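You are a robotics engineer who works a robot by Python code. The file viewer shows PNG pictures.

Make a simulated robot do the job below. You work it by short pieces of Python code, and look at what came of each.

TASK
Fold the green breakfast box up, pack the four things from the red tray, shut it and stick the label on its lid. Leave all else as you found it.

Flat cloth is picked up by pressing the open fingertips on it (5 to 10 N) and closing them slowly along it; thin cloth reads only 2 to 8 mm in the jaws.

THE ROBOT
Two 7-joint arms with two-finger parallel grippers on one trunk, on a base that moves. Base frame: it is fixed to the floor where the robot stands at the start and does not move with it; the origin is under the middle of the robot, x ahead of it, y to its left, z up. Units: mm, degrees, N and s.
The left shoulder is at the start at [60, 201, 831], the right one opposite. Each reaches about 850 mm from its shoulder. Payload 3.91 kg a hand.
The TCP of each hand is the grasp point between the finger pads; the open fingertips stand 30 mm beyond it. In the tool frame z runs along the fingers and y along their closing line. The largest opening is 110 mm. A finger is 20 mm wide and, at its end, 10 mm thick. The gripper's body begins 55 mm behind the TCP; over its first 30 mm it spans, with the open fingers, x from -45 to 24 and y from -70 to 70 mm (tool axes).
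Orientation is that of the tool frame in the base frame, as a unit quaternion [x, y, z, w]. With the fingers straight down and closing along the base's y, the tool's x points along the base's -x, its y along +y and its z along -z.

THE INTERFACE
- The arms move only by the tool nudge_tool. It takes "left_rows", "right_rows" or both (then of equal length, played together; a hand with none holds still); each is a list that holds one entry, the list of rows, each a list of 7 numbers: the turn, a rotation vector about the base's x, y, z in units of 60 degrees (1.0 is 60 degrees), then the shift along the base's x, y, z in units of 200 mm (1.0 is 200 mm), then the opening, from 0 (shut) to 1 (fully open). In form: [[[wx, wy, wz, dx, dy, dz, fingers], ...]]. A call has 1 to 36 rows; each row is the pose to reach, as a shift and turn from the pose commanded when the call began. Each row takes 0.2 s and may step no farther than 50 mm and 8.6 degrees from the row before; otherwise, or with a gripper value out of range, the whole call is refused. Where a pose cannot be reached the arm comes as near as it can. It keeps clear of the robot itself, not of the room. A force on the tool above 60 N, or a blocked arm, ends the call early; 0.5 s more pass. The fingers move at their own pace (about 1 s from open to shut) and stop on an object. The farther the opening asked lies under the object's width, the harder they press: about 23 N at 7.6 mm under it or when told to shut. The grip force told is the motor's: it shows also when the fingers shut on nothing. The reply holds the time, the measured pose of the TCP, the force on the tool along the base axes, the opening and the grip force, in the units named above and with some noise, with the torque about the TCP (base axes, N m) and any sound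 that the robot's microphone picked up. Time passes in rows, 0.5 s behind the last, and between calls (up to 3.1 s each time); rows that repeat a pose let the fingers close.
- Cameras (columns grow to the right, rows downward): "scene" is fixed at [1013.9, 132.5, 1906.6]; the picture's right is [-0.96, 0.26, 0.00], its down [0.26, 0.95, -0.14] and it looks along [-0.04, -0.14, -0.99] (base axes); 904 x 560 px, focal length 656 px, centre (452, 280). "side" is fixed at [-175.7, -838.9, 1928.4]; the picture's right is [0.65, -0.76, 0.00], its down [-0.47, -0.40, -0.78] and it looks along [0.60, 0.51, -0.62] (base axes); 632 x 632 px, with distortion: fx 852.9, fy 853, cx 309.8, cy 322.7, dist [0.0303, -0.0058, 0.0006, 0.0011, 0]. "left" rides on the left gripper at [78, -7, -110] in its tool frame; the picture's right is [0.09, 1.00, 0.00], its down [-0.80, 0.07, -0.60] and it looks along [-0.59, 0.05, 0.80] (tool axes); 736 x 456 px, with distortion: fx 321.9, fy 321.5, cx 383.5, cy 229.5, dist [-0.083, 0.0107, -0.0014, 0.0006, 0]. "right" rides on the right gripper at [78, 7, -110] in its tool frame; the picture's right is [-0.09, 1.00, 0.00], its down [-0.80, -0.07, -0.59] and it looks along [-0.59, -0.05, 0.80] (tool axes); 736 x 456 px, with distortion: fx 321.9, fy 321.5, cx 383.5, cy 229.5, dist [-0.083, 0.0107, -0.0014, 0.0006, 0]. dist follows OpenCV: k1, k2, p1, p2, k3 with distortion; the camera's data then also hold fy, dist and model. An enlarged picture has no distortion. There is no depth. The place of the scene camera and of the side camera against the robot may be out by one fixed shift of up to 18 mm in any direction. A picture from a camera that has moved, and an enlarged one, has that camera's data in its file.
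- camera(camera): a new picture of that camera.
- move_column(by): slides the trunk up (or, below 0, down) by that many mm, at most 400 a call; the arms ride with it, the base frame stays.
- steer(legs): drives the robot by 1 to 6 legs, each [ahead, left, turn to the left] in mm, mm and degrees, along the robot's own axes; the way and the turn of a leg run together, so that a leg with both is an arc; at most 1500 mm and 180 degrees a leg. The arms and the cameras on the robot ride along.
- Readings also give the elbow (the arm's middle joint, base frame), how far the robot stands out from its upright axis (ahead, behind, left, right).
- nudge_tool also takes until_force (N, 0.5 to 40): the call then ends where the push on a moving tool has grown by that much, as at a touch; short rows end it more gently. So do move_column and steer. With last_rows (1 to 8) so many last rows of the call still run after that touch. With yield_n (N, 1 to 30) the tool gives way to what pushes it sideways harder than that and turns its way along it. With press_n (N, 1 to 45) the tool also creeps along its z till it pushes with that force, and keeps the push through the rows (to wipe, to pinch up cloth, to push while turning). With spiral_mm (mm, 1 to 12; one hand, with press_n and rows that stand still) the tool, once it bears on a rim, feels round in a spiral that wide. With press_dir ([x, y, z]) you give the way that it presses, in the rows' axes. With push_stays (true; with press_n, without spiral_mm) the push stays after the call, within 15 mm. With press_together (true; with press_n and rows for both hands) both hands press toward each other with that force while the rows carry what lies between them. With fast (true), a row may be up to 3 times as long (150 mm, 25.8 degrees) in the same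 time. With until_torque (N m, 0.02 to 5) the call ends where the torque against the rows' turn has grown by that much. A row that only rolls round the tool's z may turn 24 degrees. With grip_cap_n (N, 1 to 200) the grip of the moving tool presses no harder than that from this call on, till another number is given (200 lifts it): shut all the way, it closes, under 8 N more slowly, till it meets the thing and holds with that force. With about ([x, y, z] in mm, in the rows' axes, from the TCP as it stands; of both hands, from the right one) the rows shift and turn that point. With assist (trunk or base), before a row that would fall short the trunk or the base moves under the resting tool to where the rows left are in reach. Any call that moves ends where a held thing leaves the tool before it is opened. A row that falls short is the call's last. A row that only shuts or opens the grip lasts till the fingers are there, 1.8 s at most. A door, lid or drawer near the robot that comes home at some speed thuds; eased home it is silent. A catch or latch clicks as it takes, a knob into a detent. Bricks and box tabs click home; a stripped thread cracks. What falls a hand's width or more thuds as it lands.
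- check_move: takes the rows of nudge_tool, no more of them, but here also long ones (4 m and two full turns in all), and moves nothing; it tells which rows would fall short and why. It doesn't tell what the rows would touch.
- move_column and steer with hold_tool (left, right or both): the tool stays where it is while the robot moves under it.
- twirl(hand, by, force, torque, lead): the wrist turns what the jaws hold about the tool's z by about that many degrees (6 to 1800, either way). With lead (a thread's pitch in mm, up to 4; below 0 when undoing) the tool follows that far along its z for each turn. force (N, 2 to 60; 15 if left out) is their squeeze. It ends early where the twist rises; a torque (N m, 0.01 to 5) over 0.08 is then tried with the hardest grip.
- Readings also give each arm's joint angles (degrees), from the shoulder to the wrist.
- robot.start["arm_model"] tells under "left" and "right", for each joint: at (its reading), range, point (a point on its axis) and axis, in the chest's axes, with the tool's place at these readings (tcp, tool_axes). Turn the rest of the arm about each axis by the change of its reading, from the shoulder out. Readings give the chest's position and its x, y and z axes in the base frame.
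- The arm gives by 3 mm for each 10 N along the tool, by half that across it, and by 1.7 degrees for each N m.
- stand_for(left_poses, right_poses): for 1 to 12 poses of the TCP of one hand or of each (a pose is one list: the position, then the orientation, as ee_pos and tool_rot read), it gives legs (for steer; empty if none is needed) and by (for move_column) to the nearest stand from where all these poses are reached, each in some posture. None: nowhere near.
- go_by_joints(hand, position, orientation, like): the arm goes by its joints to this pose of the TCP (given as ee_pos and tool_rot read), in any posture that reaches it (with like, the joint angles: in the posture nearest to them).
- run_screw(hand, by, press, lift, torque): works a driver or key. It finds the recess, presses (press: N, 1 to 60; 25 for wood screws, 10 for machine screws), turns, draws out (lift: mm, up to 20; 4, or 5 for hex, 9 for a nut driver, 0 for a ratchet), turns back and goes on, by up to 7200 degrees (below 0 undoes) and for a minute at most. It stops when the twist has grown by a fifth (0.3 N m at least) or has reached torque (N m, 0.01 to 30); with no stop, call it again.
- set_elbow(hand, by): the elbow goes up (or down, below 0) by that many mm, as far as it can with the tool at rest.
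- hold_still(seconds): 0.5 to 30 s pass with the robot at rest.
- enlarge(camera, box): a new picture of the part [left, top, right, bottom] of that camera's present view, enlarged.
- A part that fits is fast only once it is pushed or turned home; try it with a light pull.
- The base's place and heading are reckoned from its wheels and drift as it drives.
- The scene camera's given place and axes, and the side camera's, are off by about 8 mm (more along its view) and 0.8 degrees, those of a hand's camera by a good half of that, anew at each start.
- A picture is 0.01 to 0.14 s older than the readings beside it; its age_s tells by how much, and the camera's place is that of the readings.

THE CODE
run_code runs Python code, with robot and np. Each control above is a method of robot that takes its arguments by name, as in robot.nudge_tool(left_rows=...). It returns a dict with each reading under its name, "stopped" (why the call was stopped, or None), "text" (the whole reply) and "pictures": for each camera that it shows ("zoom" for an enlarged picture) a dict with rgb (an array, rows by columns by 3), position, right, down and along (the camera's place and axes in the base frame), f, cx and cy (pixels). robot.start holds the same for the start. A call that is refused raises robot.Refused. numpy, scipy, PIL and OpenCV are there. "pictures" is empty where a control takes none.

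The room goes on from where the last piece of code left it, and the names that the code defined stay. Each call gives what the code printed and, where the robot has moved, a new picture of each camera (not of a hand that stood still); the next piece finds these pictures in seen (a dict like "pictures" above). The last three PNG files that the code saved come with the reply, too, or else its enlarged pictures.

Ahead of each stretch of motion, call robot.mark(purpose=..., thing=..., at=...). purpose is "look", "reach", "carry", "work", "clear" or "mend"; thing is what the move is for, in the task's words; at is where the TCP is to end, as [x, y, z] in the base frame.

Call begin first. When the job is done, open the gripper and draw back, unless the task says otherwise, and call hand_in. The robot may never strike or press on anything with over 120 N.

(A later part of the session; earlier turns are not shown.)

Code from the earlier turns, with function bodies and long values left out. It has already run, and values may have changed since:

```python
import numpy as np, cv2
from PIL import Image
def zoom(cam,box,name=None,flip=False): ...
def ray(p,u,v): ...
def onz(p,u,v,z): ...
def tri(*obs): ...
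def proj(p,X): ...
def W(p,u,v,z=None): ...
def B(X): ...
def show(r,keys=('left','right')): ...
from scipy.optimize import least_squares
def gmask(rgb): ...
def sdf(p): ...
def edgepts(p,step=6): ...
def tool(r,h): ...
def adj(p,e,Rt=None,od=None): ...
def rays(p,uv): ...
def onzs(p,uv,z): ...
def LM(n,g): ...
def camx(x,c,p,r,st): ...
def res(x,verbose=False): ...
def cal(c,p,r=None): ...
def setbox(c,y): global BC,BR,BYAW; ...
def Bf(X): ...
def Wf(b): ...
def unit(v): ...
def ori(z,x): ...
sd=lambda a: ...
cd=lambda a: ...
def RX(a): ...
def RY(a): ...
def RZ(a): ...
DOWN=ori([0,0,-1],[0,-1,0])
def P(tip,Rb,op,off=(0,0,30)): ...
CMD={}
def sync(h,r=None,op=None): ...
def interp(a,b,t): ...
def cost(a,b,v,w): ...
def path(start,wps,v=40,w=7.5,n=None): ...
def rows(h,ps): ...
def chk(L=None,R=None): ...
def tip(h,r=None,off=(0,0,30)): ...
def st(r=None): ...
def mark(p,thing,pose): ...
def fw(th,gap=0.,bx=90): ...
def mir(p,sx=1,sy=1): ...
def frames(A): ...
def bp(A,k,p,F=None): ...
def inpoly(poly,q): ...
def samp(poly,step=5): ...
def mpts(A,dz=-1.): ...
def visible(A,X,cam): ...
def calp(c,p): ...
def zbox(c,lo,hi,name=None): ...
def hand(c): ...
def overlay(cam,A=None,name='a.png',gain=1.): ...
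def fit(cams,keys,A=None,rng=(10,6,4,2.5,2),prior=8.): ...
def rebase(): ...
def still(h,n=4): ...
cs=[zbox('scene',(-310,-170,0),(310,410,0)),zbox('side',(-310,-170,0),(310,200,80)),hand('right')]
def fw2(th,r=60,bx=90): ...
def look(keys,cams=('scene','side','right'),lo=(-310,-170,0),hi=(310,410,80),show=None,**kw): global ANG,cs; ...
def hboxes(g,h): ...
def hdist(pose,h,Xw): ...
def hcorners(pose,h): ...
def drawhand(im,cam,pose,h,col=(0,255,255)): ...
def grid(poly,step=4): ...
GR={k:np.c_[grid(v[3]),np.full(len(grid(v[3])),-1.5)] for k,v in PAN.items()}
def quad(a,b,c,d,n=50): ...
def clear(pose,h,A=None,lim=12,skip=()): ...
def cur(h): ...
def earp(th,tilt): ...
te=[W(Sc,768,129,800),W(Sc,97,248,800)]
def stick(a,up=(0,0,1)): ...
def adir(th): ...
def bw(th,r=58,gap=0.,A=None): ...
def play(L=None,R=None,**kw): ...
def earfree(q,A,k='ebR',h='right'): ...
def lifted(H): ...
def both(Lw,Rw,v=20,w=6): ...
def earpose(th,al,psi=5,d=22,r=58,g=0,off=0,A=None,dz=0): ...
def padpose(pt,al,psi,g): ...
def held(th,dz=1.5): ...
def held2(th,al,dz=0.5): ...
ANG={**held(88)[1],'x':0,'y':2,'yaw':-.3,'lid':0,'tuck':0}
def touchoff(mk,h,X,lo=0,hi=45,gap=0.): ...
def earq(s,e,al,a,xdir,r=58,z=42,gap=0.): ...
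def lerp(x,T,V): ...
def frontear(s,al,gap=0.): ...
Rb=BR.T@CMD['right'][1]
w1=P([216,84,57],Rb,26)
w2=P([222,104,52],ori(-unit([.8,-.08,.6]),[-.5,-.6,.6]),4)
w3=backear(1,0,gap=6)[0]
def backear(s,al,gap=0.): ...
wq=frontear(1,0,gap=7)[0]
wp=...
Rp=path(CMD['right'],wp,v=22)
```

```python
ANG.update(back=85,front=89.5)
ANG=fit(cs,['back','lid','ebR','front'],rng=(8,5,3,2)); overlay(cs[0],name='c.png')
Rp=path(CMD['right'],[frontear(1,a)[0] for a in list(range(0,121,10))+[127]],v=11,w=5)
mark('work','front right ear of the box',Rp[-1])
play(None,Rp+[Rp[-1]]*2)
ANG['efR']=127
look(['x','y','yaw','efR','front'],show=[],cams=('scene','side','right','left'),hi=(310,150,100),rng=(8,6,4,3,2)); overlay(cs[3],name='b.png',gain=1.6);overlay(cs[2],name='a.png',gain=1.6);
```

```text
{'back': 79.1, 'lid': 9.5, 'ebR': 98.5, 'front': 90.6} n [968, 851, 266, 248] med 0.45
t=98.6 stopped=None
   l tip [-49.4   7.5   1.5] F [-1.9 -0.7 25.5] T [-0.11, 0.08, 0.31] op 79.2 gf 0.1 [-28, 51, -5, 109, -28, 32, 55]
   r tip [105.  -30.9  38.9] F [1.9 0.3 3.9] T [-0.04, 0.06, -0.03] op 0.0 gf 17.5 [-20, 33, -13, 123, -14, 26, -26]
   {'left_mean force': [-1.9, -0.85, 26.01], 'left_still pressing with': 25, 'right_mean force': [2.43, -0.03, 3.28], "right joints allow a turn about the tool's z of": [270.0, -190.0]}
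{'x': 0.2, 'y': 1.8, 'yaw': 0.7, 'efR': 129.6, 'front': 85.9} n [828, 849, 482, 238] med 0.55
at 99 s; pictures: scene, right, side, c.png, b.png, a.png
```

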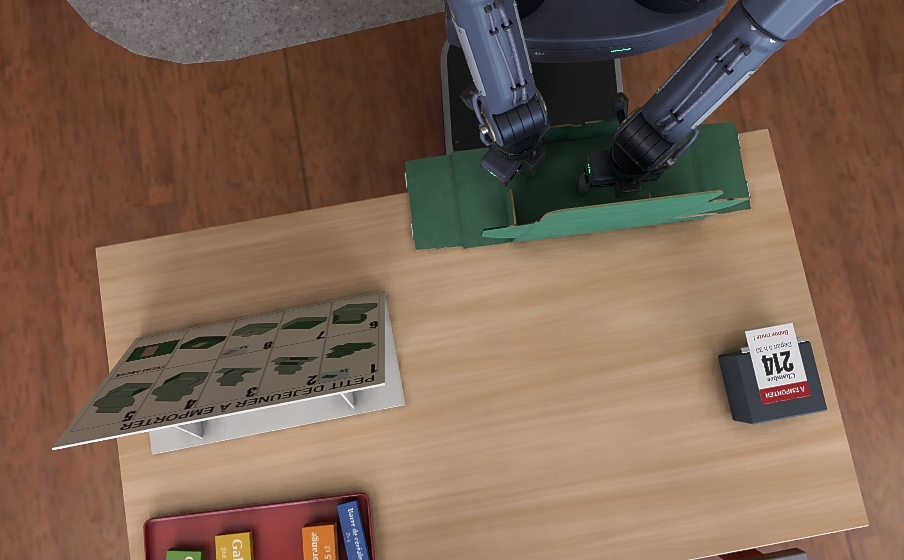

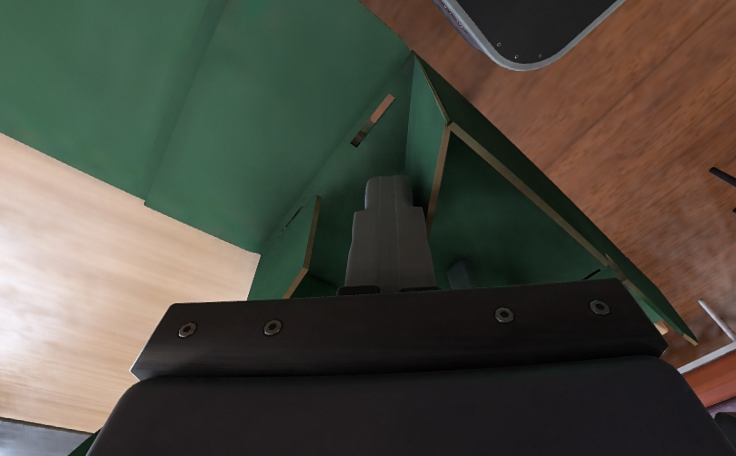

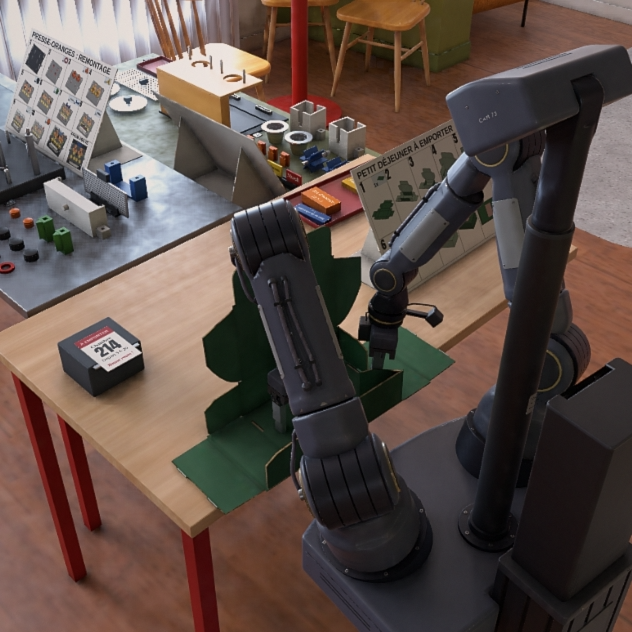

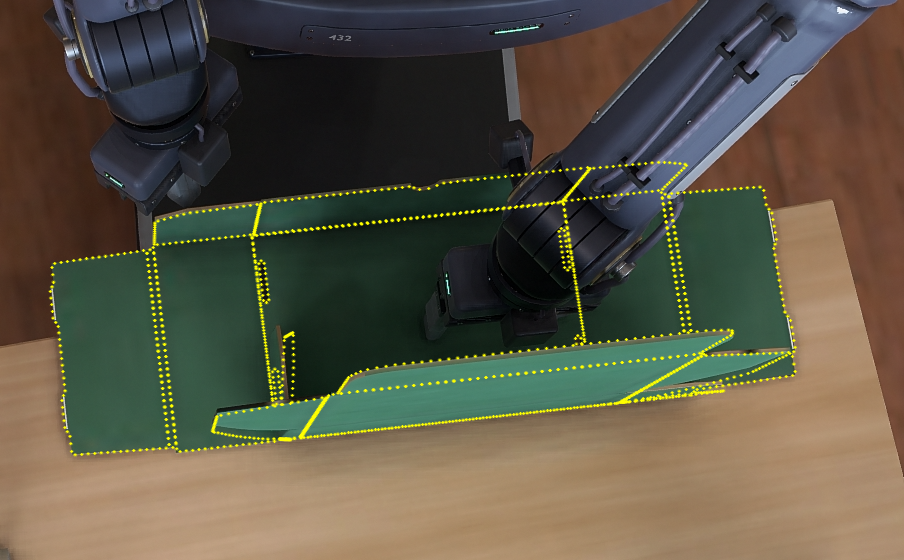

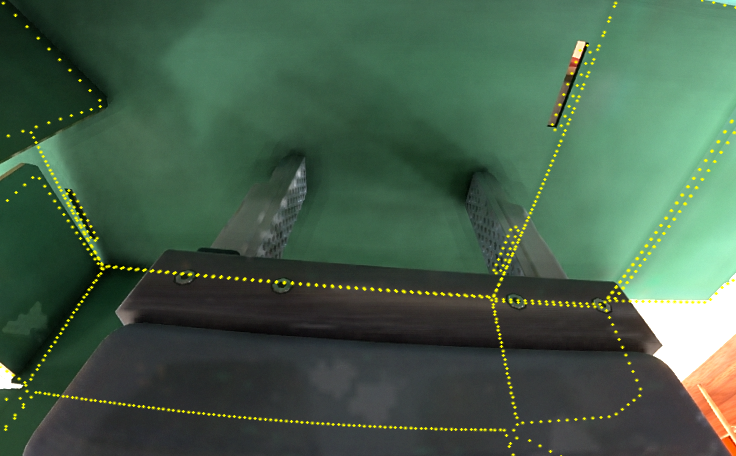

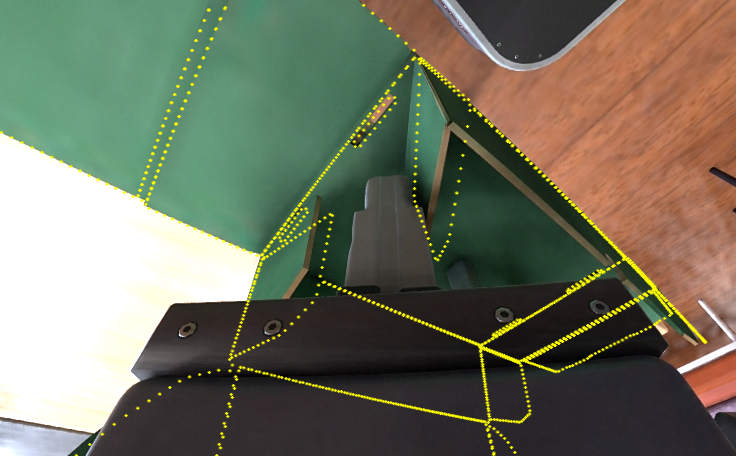

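```python
def fitpts(obs,keys,A=None):
    A=dict(A or ANG); x0=np.array([A[k] for k in keys])
    def rs(x):
        B_={**A,**dict(zip(keys,x))}; F=frames(B_); o=[]
        for cam,k,p,u,v in obs:
            X=Wf(bp(B_,k,p,F)); o.append((proj(cam,X)[0]-[u,v])*np.linalg.norm(X-cam['position'])/cam['f'])
        return np.concatenate(o+[(x-x0)/30])
    s=least_squares(rs,x0); A.update(dict(zip(keys,map(float,s.x)))); print({k:round(A[k],1) for k in keys},'res',s.fun[:-len(keys)]); return A
def bright(cam,name,g=.55): Image.fromarray((255*(cam['rgb']/255.)**g).astype(np.uint8)).save(name)
za=calp('right',zoom('right',[230,30,560,310])); bright(za,'a.png')
zb=zbox('side',(40,-100,0),(200,100,100)); bright(zb,'b.png')
zc=zbox('side',(-210,-100,0),(-120,100,240)); bright(zc,'c.png')
```

```text
at 99 s; pictures: a.png, b.png, c.png
```

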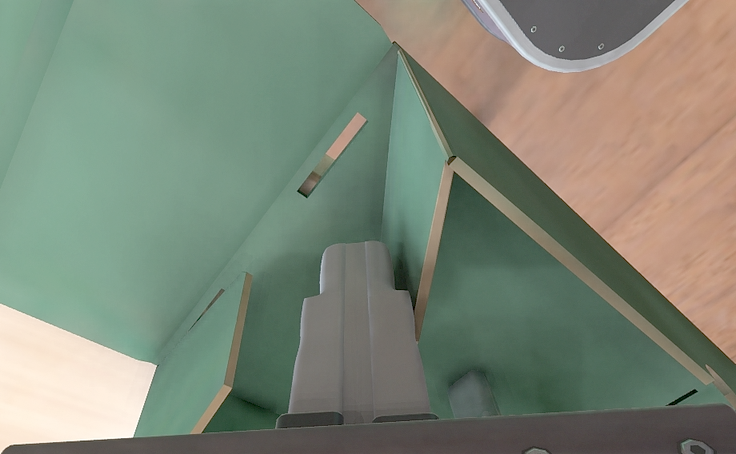

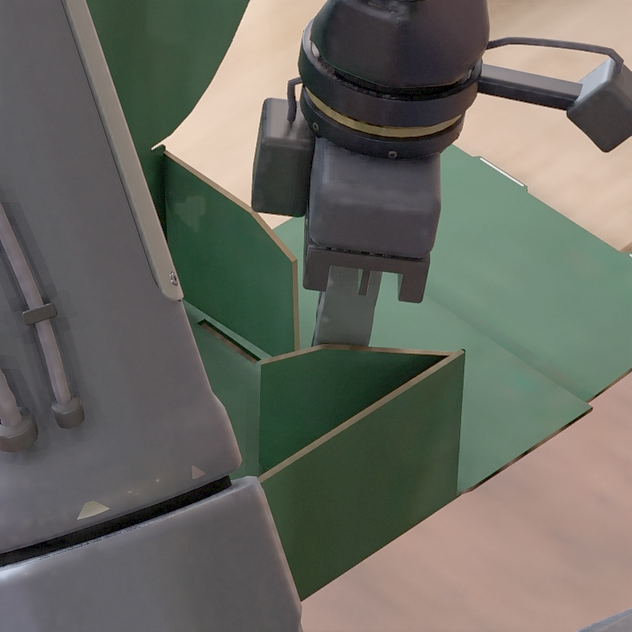

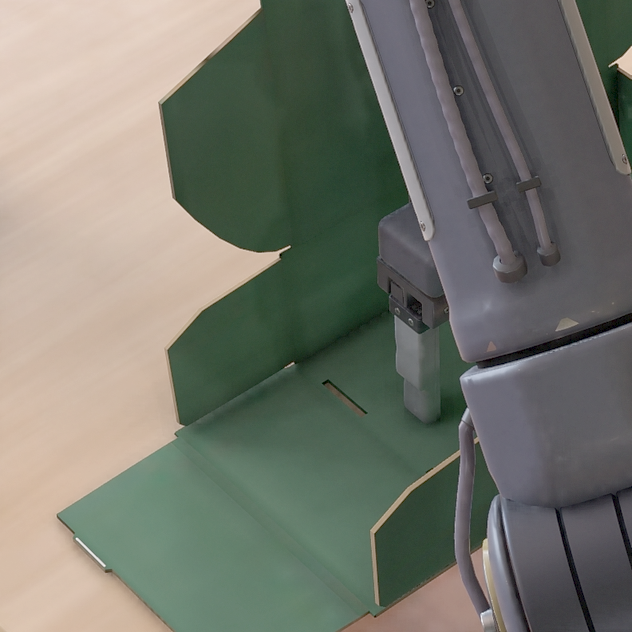

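```python
m=-1.5
obs=[(za,'floor',(123.8,-62,0),358,112),(za,'floor',(119.5,-62,0),368,120),(za,'floor',(123.8,-27.2,0),297,191),(za,'floor',(119.5,-27.2,0),307,198),
(za,'front',(125,-161.5,m),452,161),(za,'ebR',(205.5,87.8,m),249,275),(za,'ebR',(205.3,144,m),228,387),(za,'efR',(181,-155.8,m),419,338),(za,'front',(10.5,-161.5,m),708,380),
(zb,'front',(125,-161.5,m),462,351),(zb,'efR',(181,-155.8,m),322,347),(zb,'efR',(205.3,-144,m),260,363),(zb,'ebR',(205.3,144,m),295,261),(zb,'ebR',(181,155.8,m),254,214),(zb,'back',(125,162,m),162,146),(zb,'outR',(206.5,-85,0),591,407),
(zc,'ebL',(-205.3,144,m),167,348),(zc,'ebL',(-205.5,87.8,m),179,424),(zc,'back',(-125,162,m),281,254),(zc,'dfL',(-186.3,295,m),161,103),(zc,'dfL',(-186.5,234,m),172,197),(zc,'efL',(-205.3,-144,m),372,530),(zc,'efL',(-181,-155.8,m),411,487),(zc,'inL',(-289,78.3,0),57,515)]
ANG.update(back=87,lid=0,front=90,ebR=92)
ANG=fitpts(obs,['x','y','yaw','front','back','lid','ebR','efR','ebL','efL'])
```

```text
{'x': 1.2, 'y': 1.4, 'yaw': 0.8, 'front': 92.5, 'back': 84.9, 'lid': 0.2, 'ebR': 92.4, 'efR': 129.4, 'ebL': -0.6, 'efL': -1.1} res [ 0.2  0.2  0.2  0.3  0.   0.5 -0.1  0.3 -0.   0.6  1.2 -2.3  0.7  0.6  0.2  1.6  1.8  2.2  0.3 -1.9  0.4 -0.4  0.8  0.4 -0.1 -0.8  0.2 -1.4  1.2 -1.3  0.6
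 -2.3 -0.7 -0.3 -0.2  1.4  0.7 -0.2 -0.8 -0.1  1.1  0.8  0.4  0.1 -1.3  0.8  0.8 -1.1]
at 99 s; pictures: none, as the robot has not moved
```

```python
rebase(); ANG.update(front=89.5,efR=88,ebL=0,efL=0,lid=0)
def sidepose(s,t1,ph,be,g=0,gap=0.,by=-48,d=42):
    n='R' if s>0 else 'L'; A={**ANG,'out'+n:t1,'in'+n:ph}; R_,t=frames(A)['in'+n]
    Rb=ori([-s*cd(be),0,-sd(be)],[0,-1,0])
    if t1+ph<be+8 and t1<45:
        E=R_@np.array([s*290,by,-3-gap])+t; return P(E,Rb,g,off=(0,s*(g/2+14.5),30-37)),A
    E=R_@np.array([s*(212+d),by,-3-gap])+t; return P(E,Rb,g,off=(0,s*(g/2+9),29.3)),A
SW=[(0,0,35),(4,2,35),(9,5,35),(15,8,35),(22,11,35),(32,14,35),(42,15,36),(52,15,38),(62,15,42),(72,15,47),(82,15,52),(89,18,57),(90,30,64),(90,42,71),(90,54,78),(90,66,84),(90,78,89),(90,88,90)]
def swg(ph): return float(np.interp(ph,[30,78],[0,44]))
for t1,ph,be in SW:
    q,A=sidepose(1,t1,ph,be,swg(ph)); print(t1,ph,Bf(q[0]+q[1]@[0,0,30]),[c for c in clear(q,'right',A,lim=10) if not c.startswith('table')])
print('edge',Bf(te[0]),Bf(te[1]))
q0=sidepose(1,0,0,35,gap=5)[0]
print({k:Bf(v).max(0).round()[1] for k,v in hcorners(q0,'right').items()})
wp=[frontear(1,a)[0] for a in(115,100,85,76)]+[P([215,-40,50],ori(-unit([.4,-.05,.9]),[.3,-1,0]),0),P([310,-50,25],ori(-unit([.68,0,.73]),[0,-1,0]),0),P([312,-50,-8],BR.T@q0[1],0),q0]
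Rp=path(CMD['right'],wp,v=25); print([[c for c in clear(q,'right',lim=8) if not c.startswith('table')] for q in Rp[3:]])
chk(None,wp+[sidepose(1,t1,ph,be)[0] for t1,ph,be in SW])
```

```text
0 0 [268.  -48.  -36.1] ['inR/fin+ -2']
4 2 [267.5 -48.  -21.9] ['inR/fin+ -2']
9 5 [265.  -48.   -3.6] ['inR/fin+ -1']
15 8 [259.4 -48.   17. ] ['inR/fin+ -1']
22 11 [249.8 -48.   39.1] ['inR/fin+ -1']
32 14 [233.5 -48.   65.8] ['inR/fin+ -1']
42 15 [218.4 -48.   82.9] ['inR/tip+ -0']
52 15 [201.3 -48.   96.8] ['inR/tip+ -0']
62 15 [182.4 -48.  107.7] ['inR/tip+ -0']
72 15 [162.  -48.  115.2] ['inR/tip+ -0']
82 15 [140.7 -48.  119. ] ['inR/tip+ -0']
89 18 [123.5 -48.  119. ] ['inR/tip+ -0']
90 30 [113.2 -48.  116.4] ['inR/tip+ -0']
90 42 [111.  -48.  110.5] ['inR/tip+ -0']
90 54 [110.3 -48.  104.5] ['inR/tip+ -0']
90 66 [111.  -48.   98.2] ['inR/tip+ -0']
90 78 [113.3 -48.   91.7] ['inR/tip+ -0']
90 88 [111.8 -48.   84.7] ['outR/tip- 8', 'spR/tip- 8', 'inR/tip+ -1']
edge [-346.4  -55.6   -2.6] [823.4   5.2  -2.6]
{'tip+': np.float64(-38.0), 'fin+': np.float64(-36.0), 'mnt+': np.float64(-35.0), 'tip-': np.float64(-38.0), 'fin-': np.float64(-36.0), 'mnt-': np.float64(-36.0), 'rail': np.float64(-24.0), 'house': np.float64(-22.0), 'motor': np.float64(-3.0), 'cam': np.float64(-114.0), 'strut': np.float64(-78.0)}
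[[], [], [], [], [], [], [], [], [], [], ['inR/fin+ 6'], ['inR/fin+ 2']]
every row is in reach
at 99 s; pictures: scene, side
```

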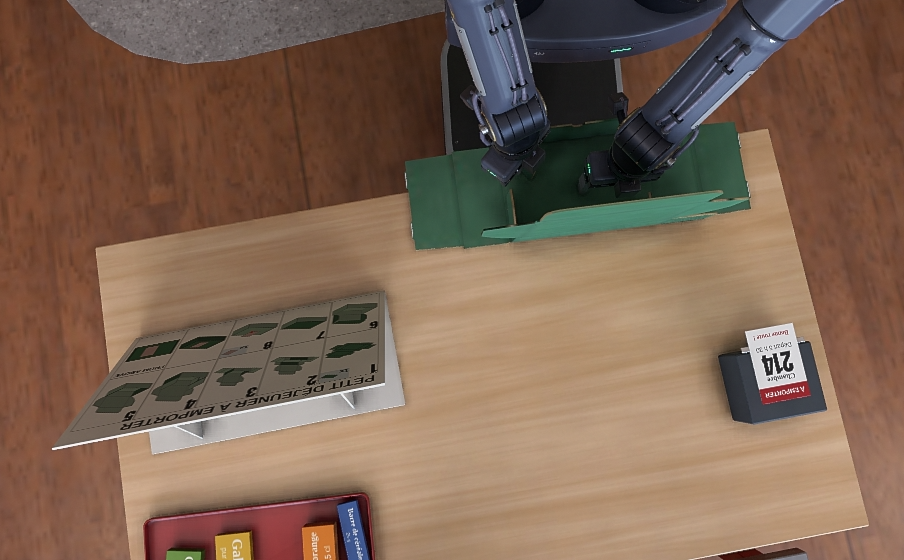

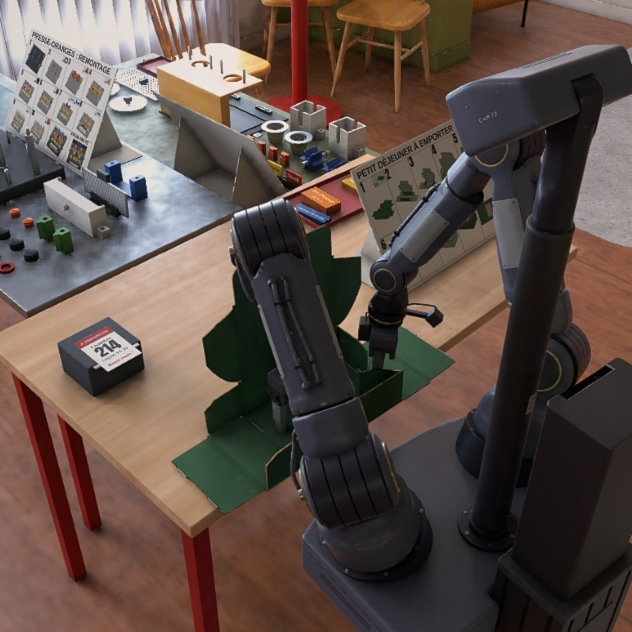

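```python
def sidepose(s,t1,ph,be,g=0,gap=0.,d=42,by0=-56,by1=-36,yw0=9):
    n='R' if s>0 else 'L'; A={**ANG,'out'+n:t1,'in'+n:ph}; R_,t=frames(A)['in'+n]
    by=np.interp(t1,[40,88],[by0,by1]); yw=np.interp(t1,[10,60],[yw0,0])
    Rb=RZ(-s*yw)@ori([-s*cd(be),0,-sd(be)],[0,-1,0])
    if t1+ph<be+8 and t1<45:
        E=R_@np.array([s*290,by-4*yw/9,-3-gap])+t; return P(E,Rb,g,off=(0,s*(g/2+14.5),30-37)),A
    E=R_@np.array([s*(212+d),by,-3-gap])+t; return P(E,Rb,g,off=(0,s*(g/2+9),29.3)),A
SW=[(0,0,37),(4,2,37),(9,5,37),(15,8,36),(22,11,35),(32,14,35),(42,15,36),(52,15,38),(62,15,42),(72,15,47),(82,15,52),(89,18,57),(90,30,64),(90,42,71),(90,54,78),(90,66,84),(90,78,89),(90,88,90)]
def tableclear(q,h):
    # distance of the hand to the table slab near its front edge
    u=unit(te[1]-te[0]); n=np.array([-u[1],u[0],0]); s_=np.arange(0,1170,4.)
    X=np.concatenate([te[0]+s_[:,None]*u+dn*n+[0,0,dz] for dn,dz in[(0,0),(0,-10),(0,-20),(0,-30),(8,0),(16,0),(30,0),(45,0),(60,0)]])
    d={k:v.min() for k,v in hdist(q,h,X).items()}; k=min(d,key=d.get); return k,round(d[k])
q0=sidepose(1,0,0,37,gap=6)[0]
wp=[frontear(1,a)[0] for a in(115,100,85,76)]+[P([215,-44,50],ori(-unit([.4,-.08,.9]),[.3,-1,0]),0),P([310,-60,25],ori(-unit([.68,-.11,.73]),[0,-1,0]),0),P([312,-62,-8],BR.T@q0[1],0),q0]
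Rp=path(CMD['right'],wp,v=25); print([tableclear(q,'right') for q in Rp[-5:]],[tableclear(sidepose(1,*a)[0],'right') for a in SW[:5]],[c for c in clear(q0,'right') if not c.startswith('table')])
chk(None,Rp)
mark('reach','right side wall of the box',q0)
play(None,Rp)
look([],cams=('scene','side','right','left'),lo=(40,-100,0),hi=(300,100,100)); bright(cs[0],'a.png'); bright(cs[1],'b.png'); overlay(cs[2],name='c.png',gain=1.3);
```

```text
[('tip-', 36), ('tip-', 31), ('tip+', 29), ('motor', 19), ('motor', 7)] [('motor', 10), ('motor', 22), ('tip+', 23), ('tip-', 26), ('tip-', 41)] ['inR/fin+ 3']
every row is in reach
t=102.1 stopped=None
   l tip [-50.5   6.8   1.5] F [-4.3 -0.5 24. ] T [-0.08, 0.05, 0.28] op 79.2 gf 0.2 [-28, 51, -4, 109, -28, 32, 55]
   r tip [271.2 -59.3 -42.1] F [-0.4 -0.3 -0.6] T [0.0, -0.02, 0.02] op 0.0 gf 17.7 [48, 50, -1, 99, 30, 58, -66]
   {'left_still pressing with': 25, "right joints allow a turn about the tool's z of": [260.0, -180.0]}
at 102 s; pictures: scene, right, side, a.png, b.png, c.png
```

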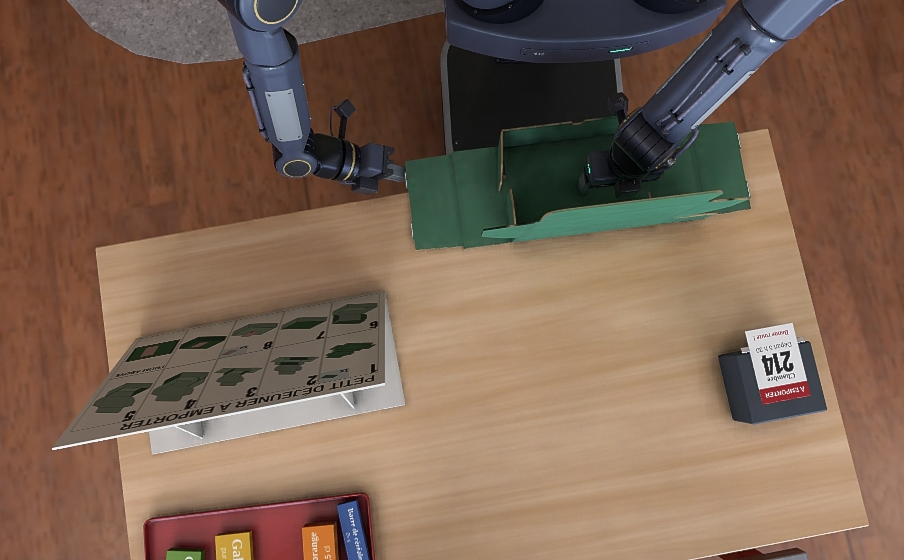

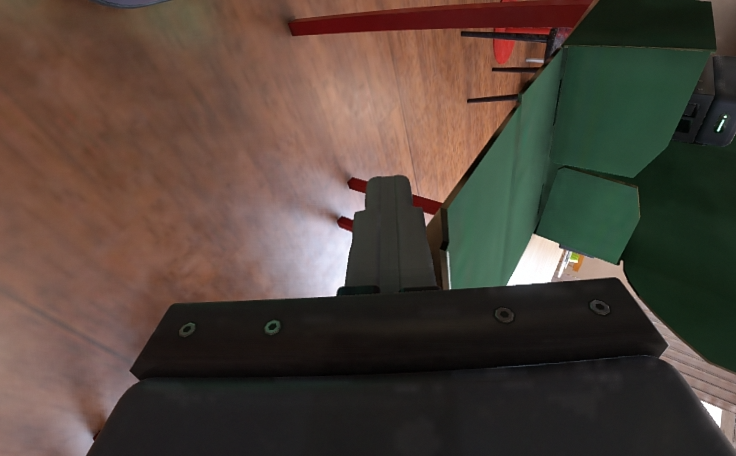

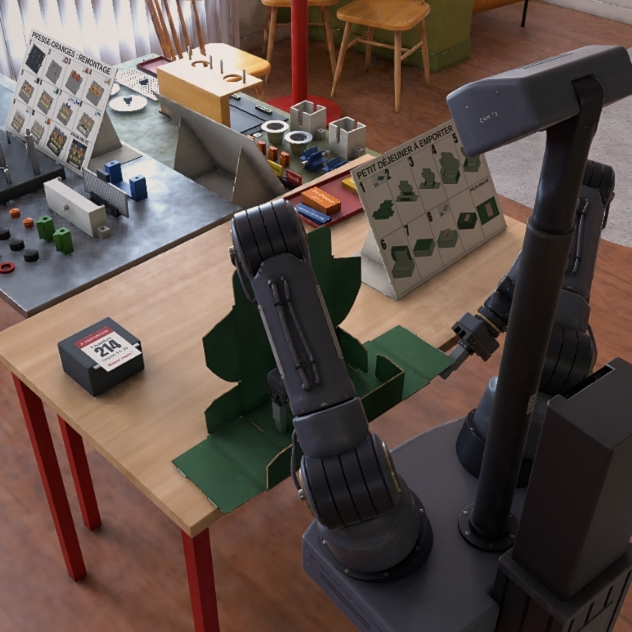

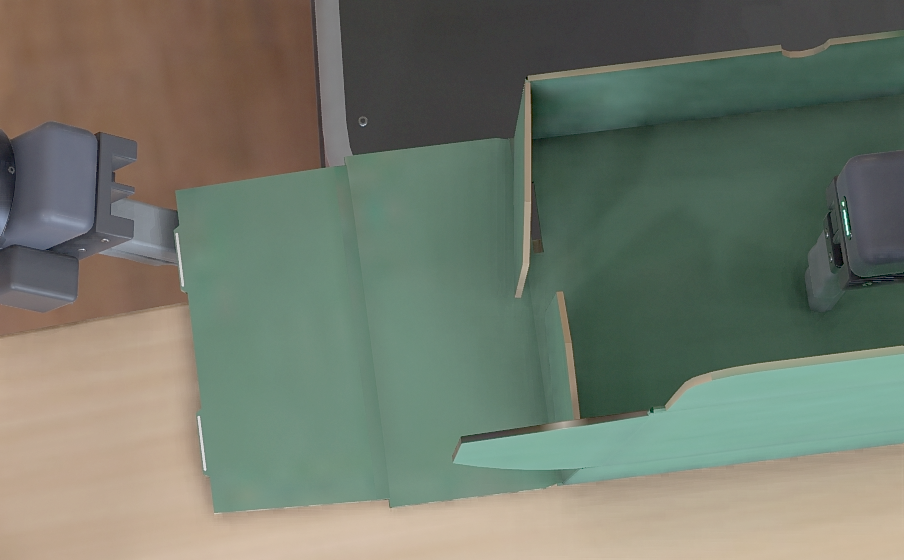

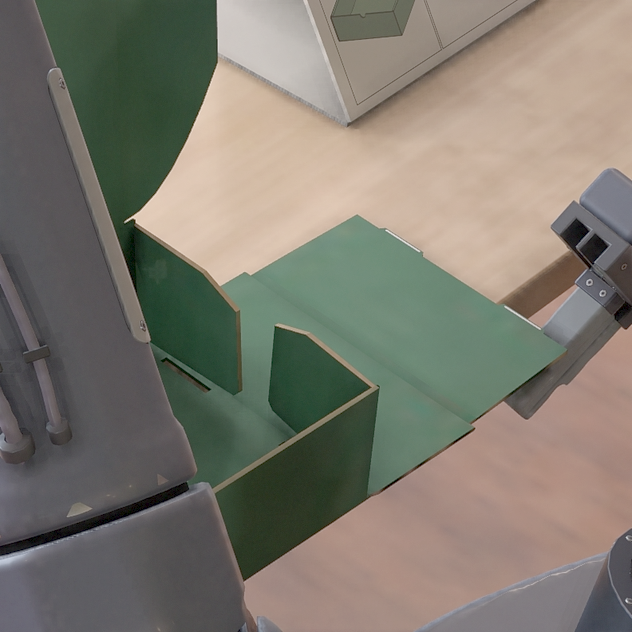

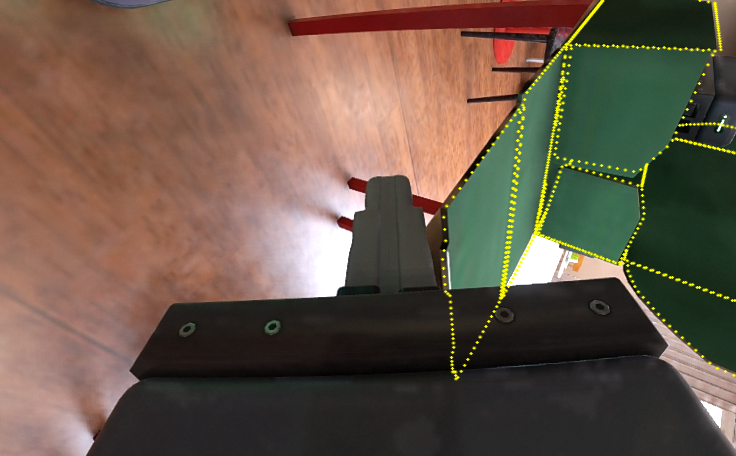

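```python
ANG['efR']=84
ps=[sidepose(1,*a)[0] for a in SW[:12]]
Rp=path(CMD['right'],ps[:2],v=5)+path(ps[1],ps[2:],v=13,w=5)
mark('work','right side wall of the box',Rp[-1])
play(None,Rp+[Rp[-1]]*2)
ANG.update(outR=89,inR=18,efR=90)
look([],cams=('scene','side','right','left'),lo=(40,-100,0),hi=(200,100,170)); bright(cs[0],'a.png'); bright(cs[1],'b.png'); overlay(cs[2],name='c.png',gain=1.3);
```

```text
t=107.3 stopped=None
   l tip [-50.4   6.8   1.5] F [-3.4  0.3 24. ] T [-0.09, 0.04, 0.24] op 79.2 gf 0.1 [-28, 51, -4, 109, -28, 32, 55]
   r tip [123.3 -34.5 116.1] F [ 1.4 -1.2 -0.6] T [-0.03, -0.03, 0.03] op 0.0 gf 18.4 [12, 20, 4, 119, 16, 46, -23]
   {'left_mean force': [-3.78, 0.1, 23.65], 'left_still pressing with': 25, 'right_mean force': [1.54, -1.33, -0.63], "right joints allow a turn about the tool's z of": [240.0, -220.0]}
at 107 s; pictures: scene, right, side, a.png, b.png, c.png
```

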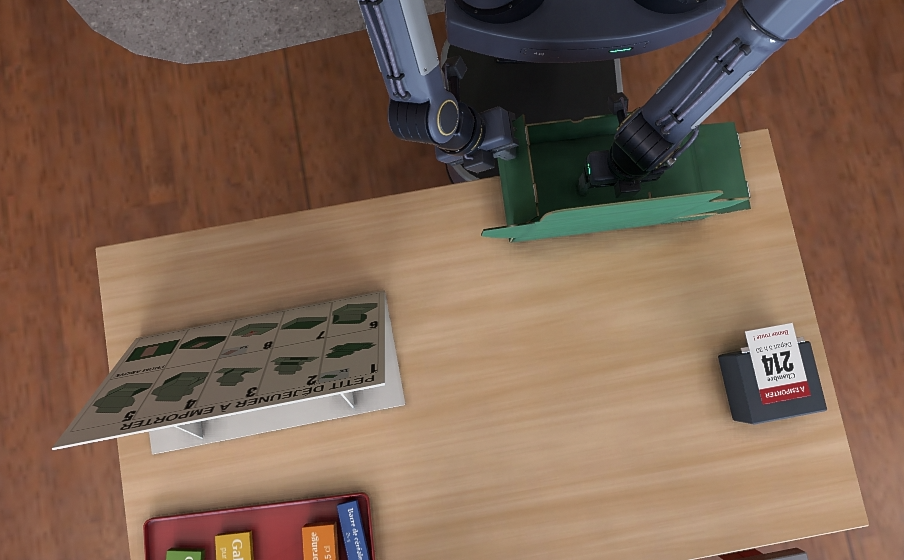

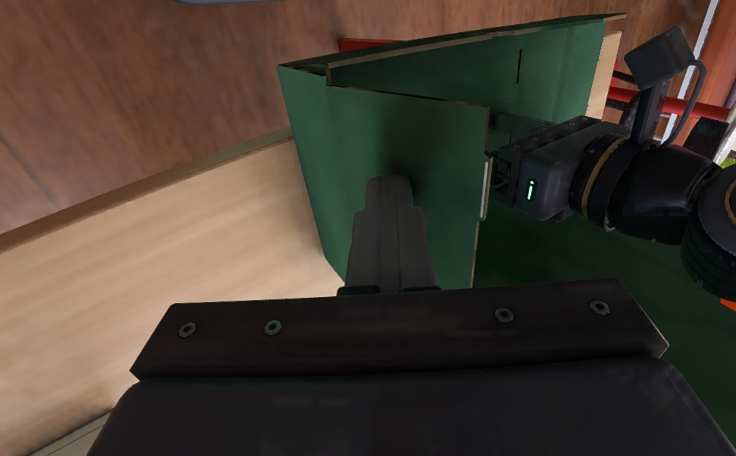

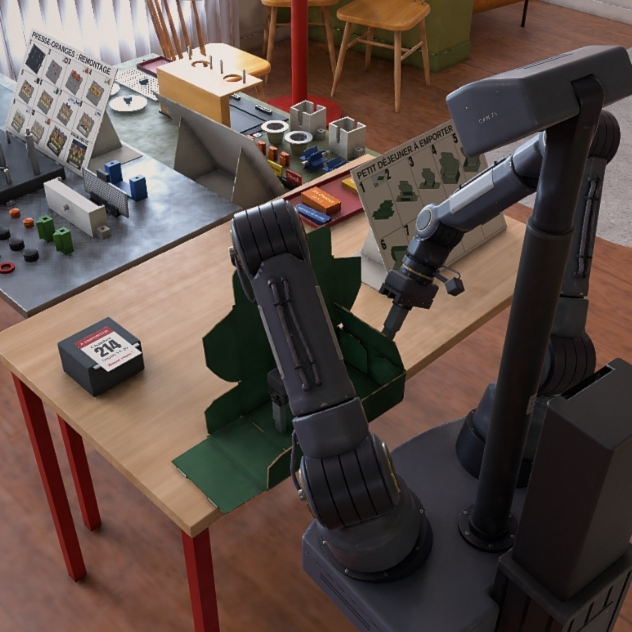

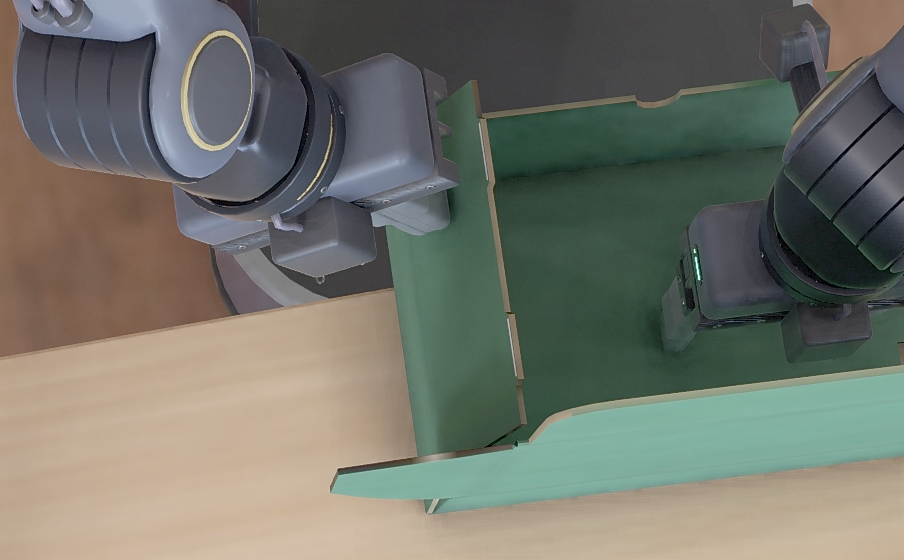

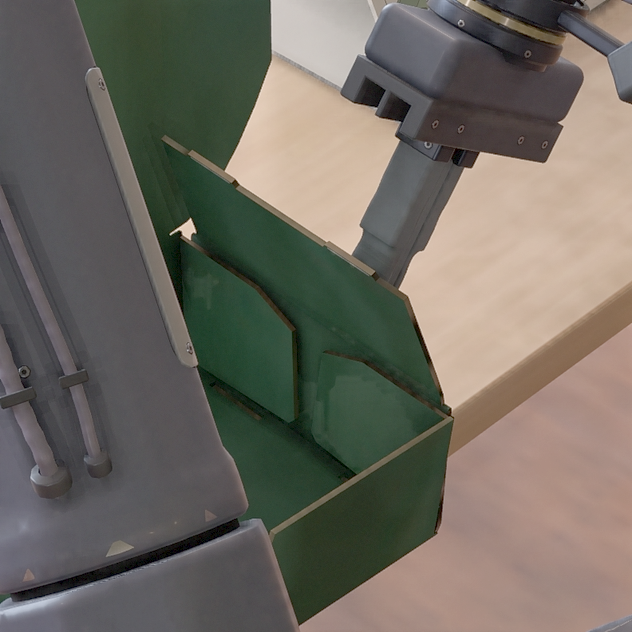

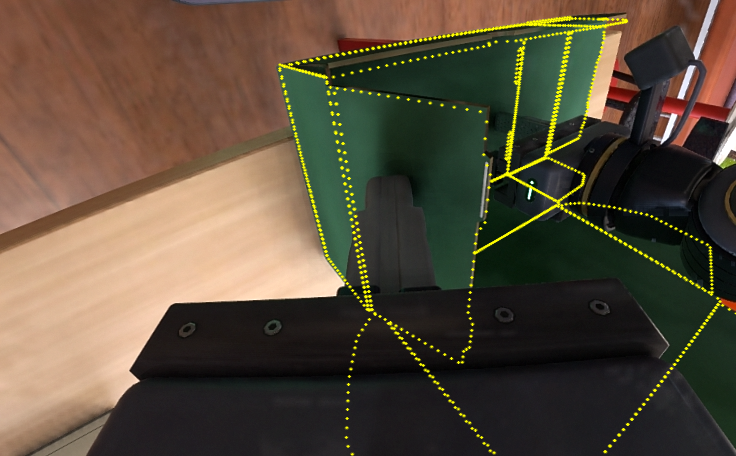

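```python
SW2=[(90,24,60,0),(90,30,64,4),(90,36,67,9),(90,42,71,14),(90,48,74,19),(90,54,78,24),(90,60,81,29),(90,66,84,34),(90,72,87,39),(90,78,89,44),(90,84,90,44),(90,88,90,44)]
Rp=[sidepose(1,*a)[0] for a in SW2]
mark('work','right side wall of the box',Rp[-1])
play(None,Rp+[Rp[-1]]*2)
ANG.update(outR=90,inR=88,front=88.5)
look([],cams=('scene','side','right','left'),lo=(40,-100,0),hi=(200,100,120)); bright(calp('right',zoom('right',[220,0,560,300])),'a.png'); bright(cs[1],'b.png'); overlay(cs[2],name='c.png',gain=1.3);
```

```text
t=110.2 stopped=None
   l tip [-50.4   6.8   1.5] F [-2.3 -0.2 23.8] T [-0.08, 0.06, 0.24] op 79.2 gf 0.2 [-28, 51, -4, 109, -28, 32, 55]
   r tip [109.7 -34.8  85.7] F [ 0.3 -0.1  2.1] T [-0.0, 0.08, 0.02] op 44.0 gf 0.5 [-25, 27, -11, 122, -23, 39, 30]
   {'left_mean force': [-2.23, -0.16, 24.16], 'left_still pressing with': 25, 'right_mean force': [0.05, 0.11, 1.85], "right joints allow a turn about the tool's z of": [220.0, -240.0]}
at 110 s; pictures: scene, right, side, a.png, b.png, c.png
```

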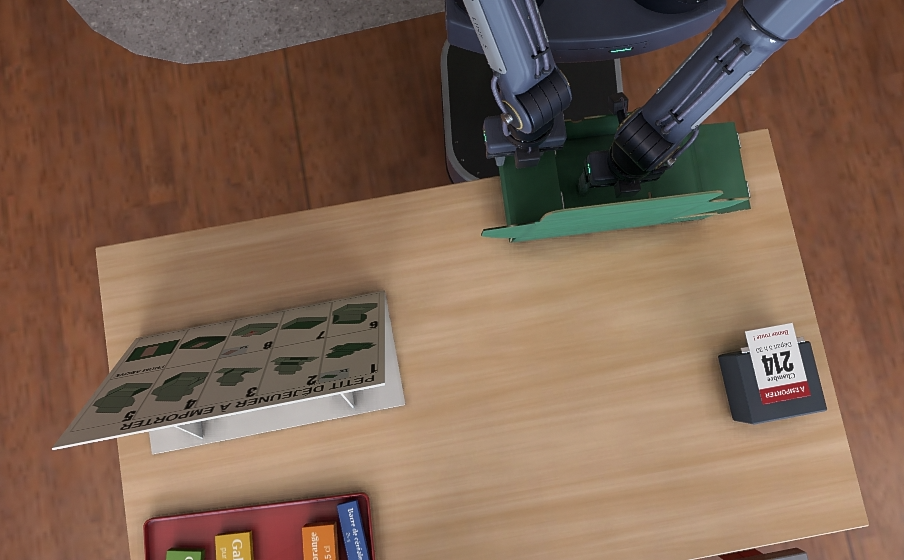

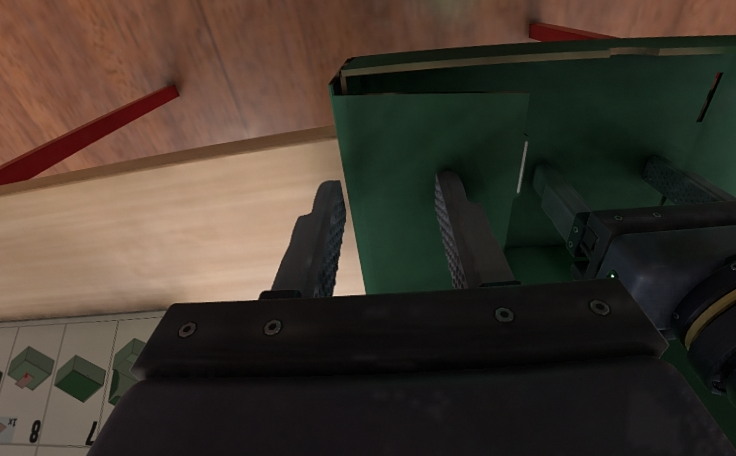

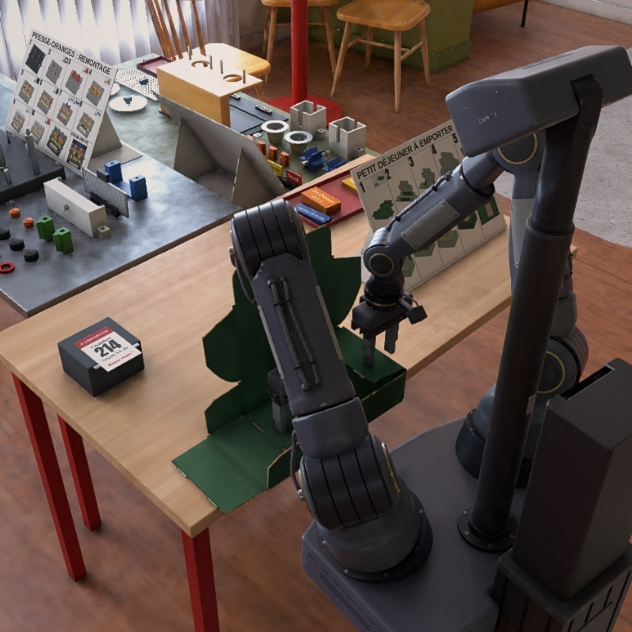

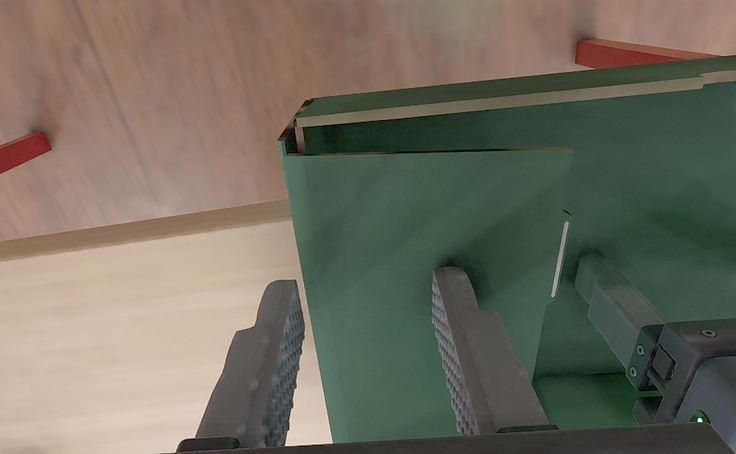

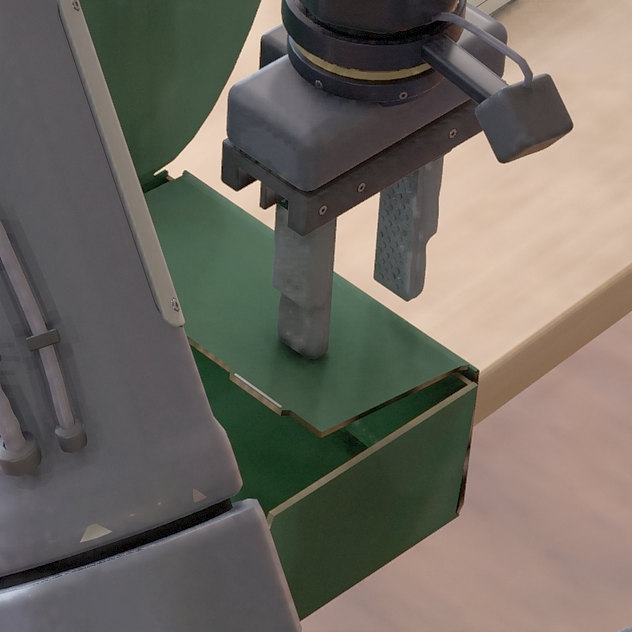

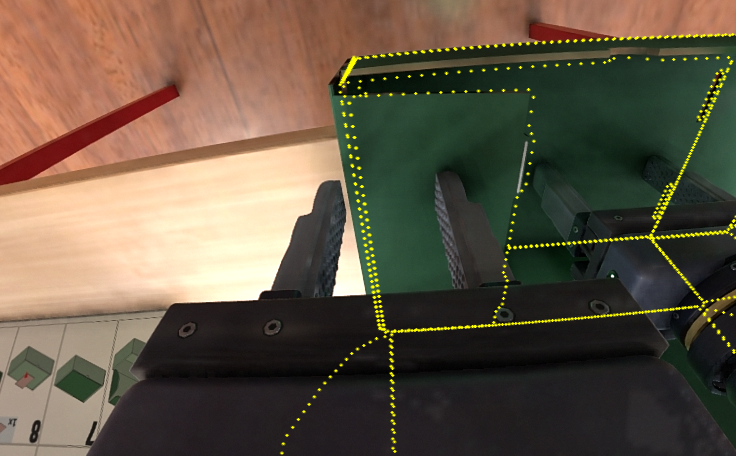

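```python
wp=[P([112,-35,80],DOWN,44),P([112,-35,70],DOWN,44),P([110.5,-35,55],DOWN,44),P([110,-35,24],DOWN,44)]
Rp=path(CMD['right'],wp,v=4.5)
mark('work','right side wall of the box',Rp[-1])
play(None,Rp,until_force=14)
ANG.update(inR=150)
look([],cams=('scene','side','right','left'),lo=(40,-100,0),hi=(200,100,120)); bright(calp('right',zoom('right',[220,0,560,300])),'a.png'); bright(cs[1],'b.png'); bright(cs[3],'c.png');
```

```text
t=111.7 stopped=stopped in row 5 (right hand): the force on the tool changed by as much as was asked; the commanded pose now lies on the row's line, as far along as the tool got
   l tip [-50.4   6.8   1.5] F [-2.9 -0.5 25.1] T [-0.08, 0.06, 0.21] op 79.2 gf 0.1 [-28, 51, -4, 109, -28, 32, 55]
   r tip [113.9 -35.5  75.9] F [-0.3 -0.9  2.6] T [-0.06, 0.05, 0.01] op 43.8 gf 0.2 [-24, 28, -12, 122, -24, 38, 30]
   {'left_still pressing with': 25, "right joints allow a turn about the tool's z of": [220.0, -230.0], 'stopped in row 5 (right hand)': "the force on the tool changed by as much as was asked; the commanded pose now lies on the row's line, as far along as the tool got"}
at 112 s; pictures: scene, right, side, a.png, b.png, c.png
```

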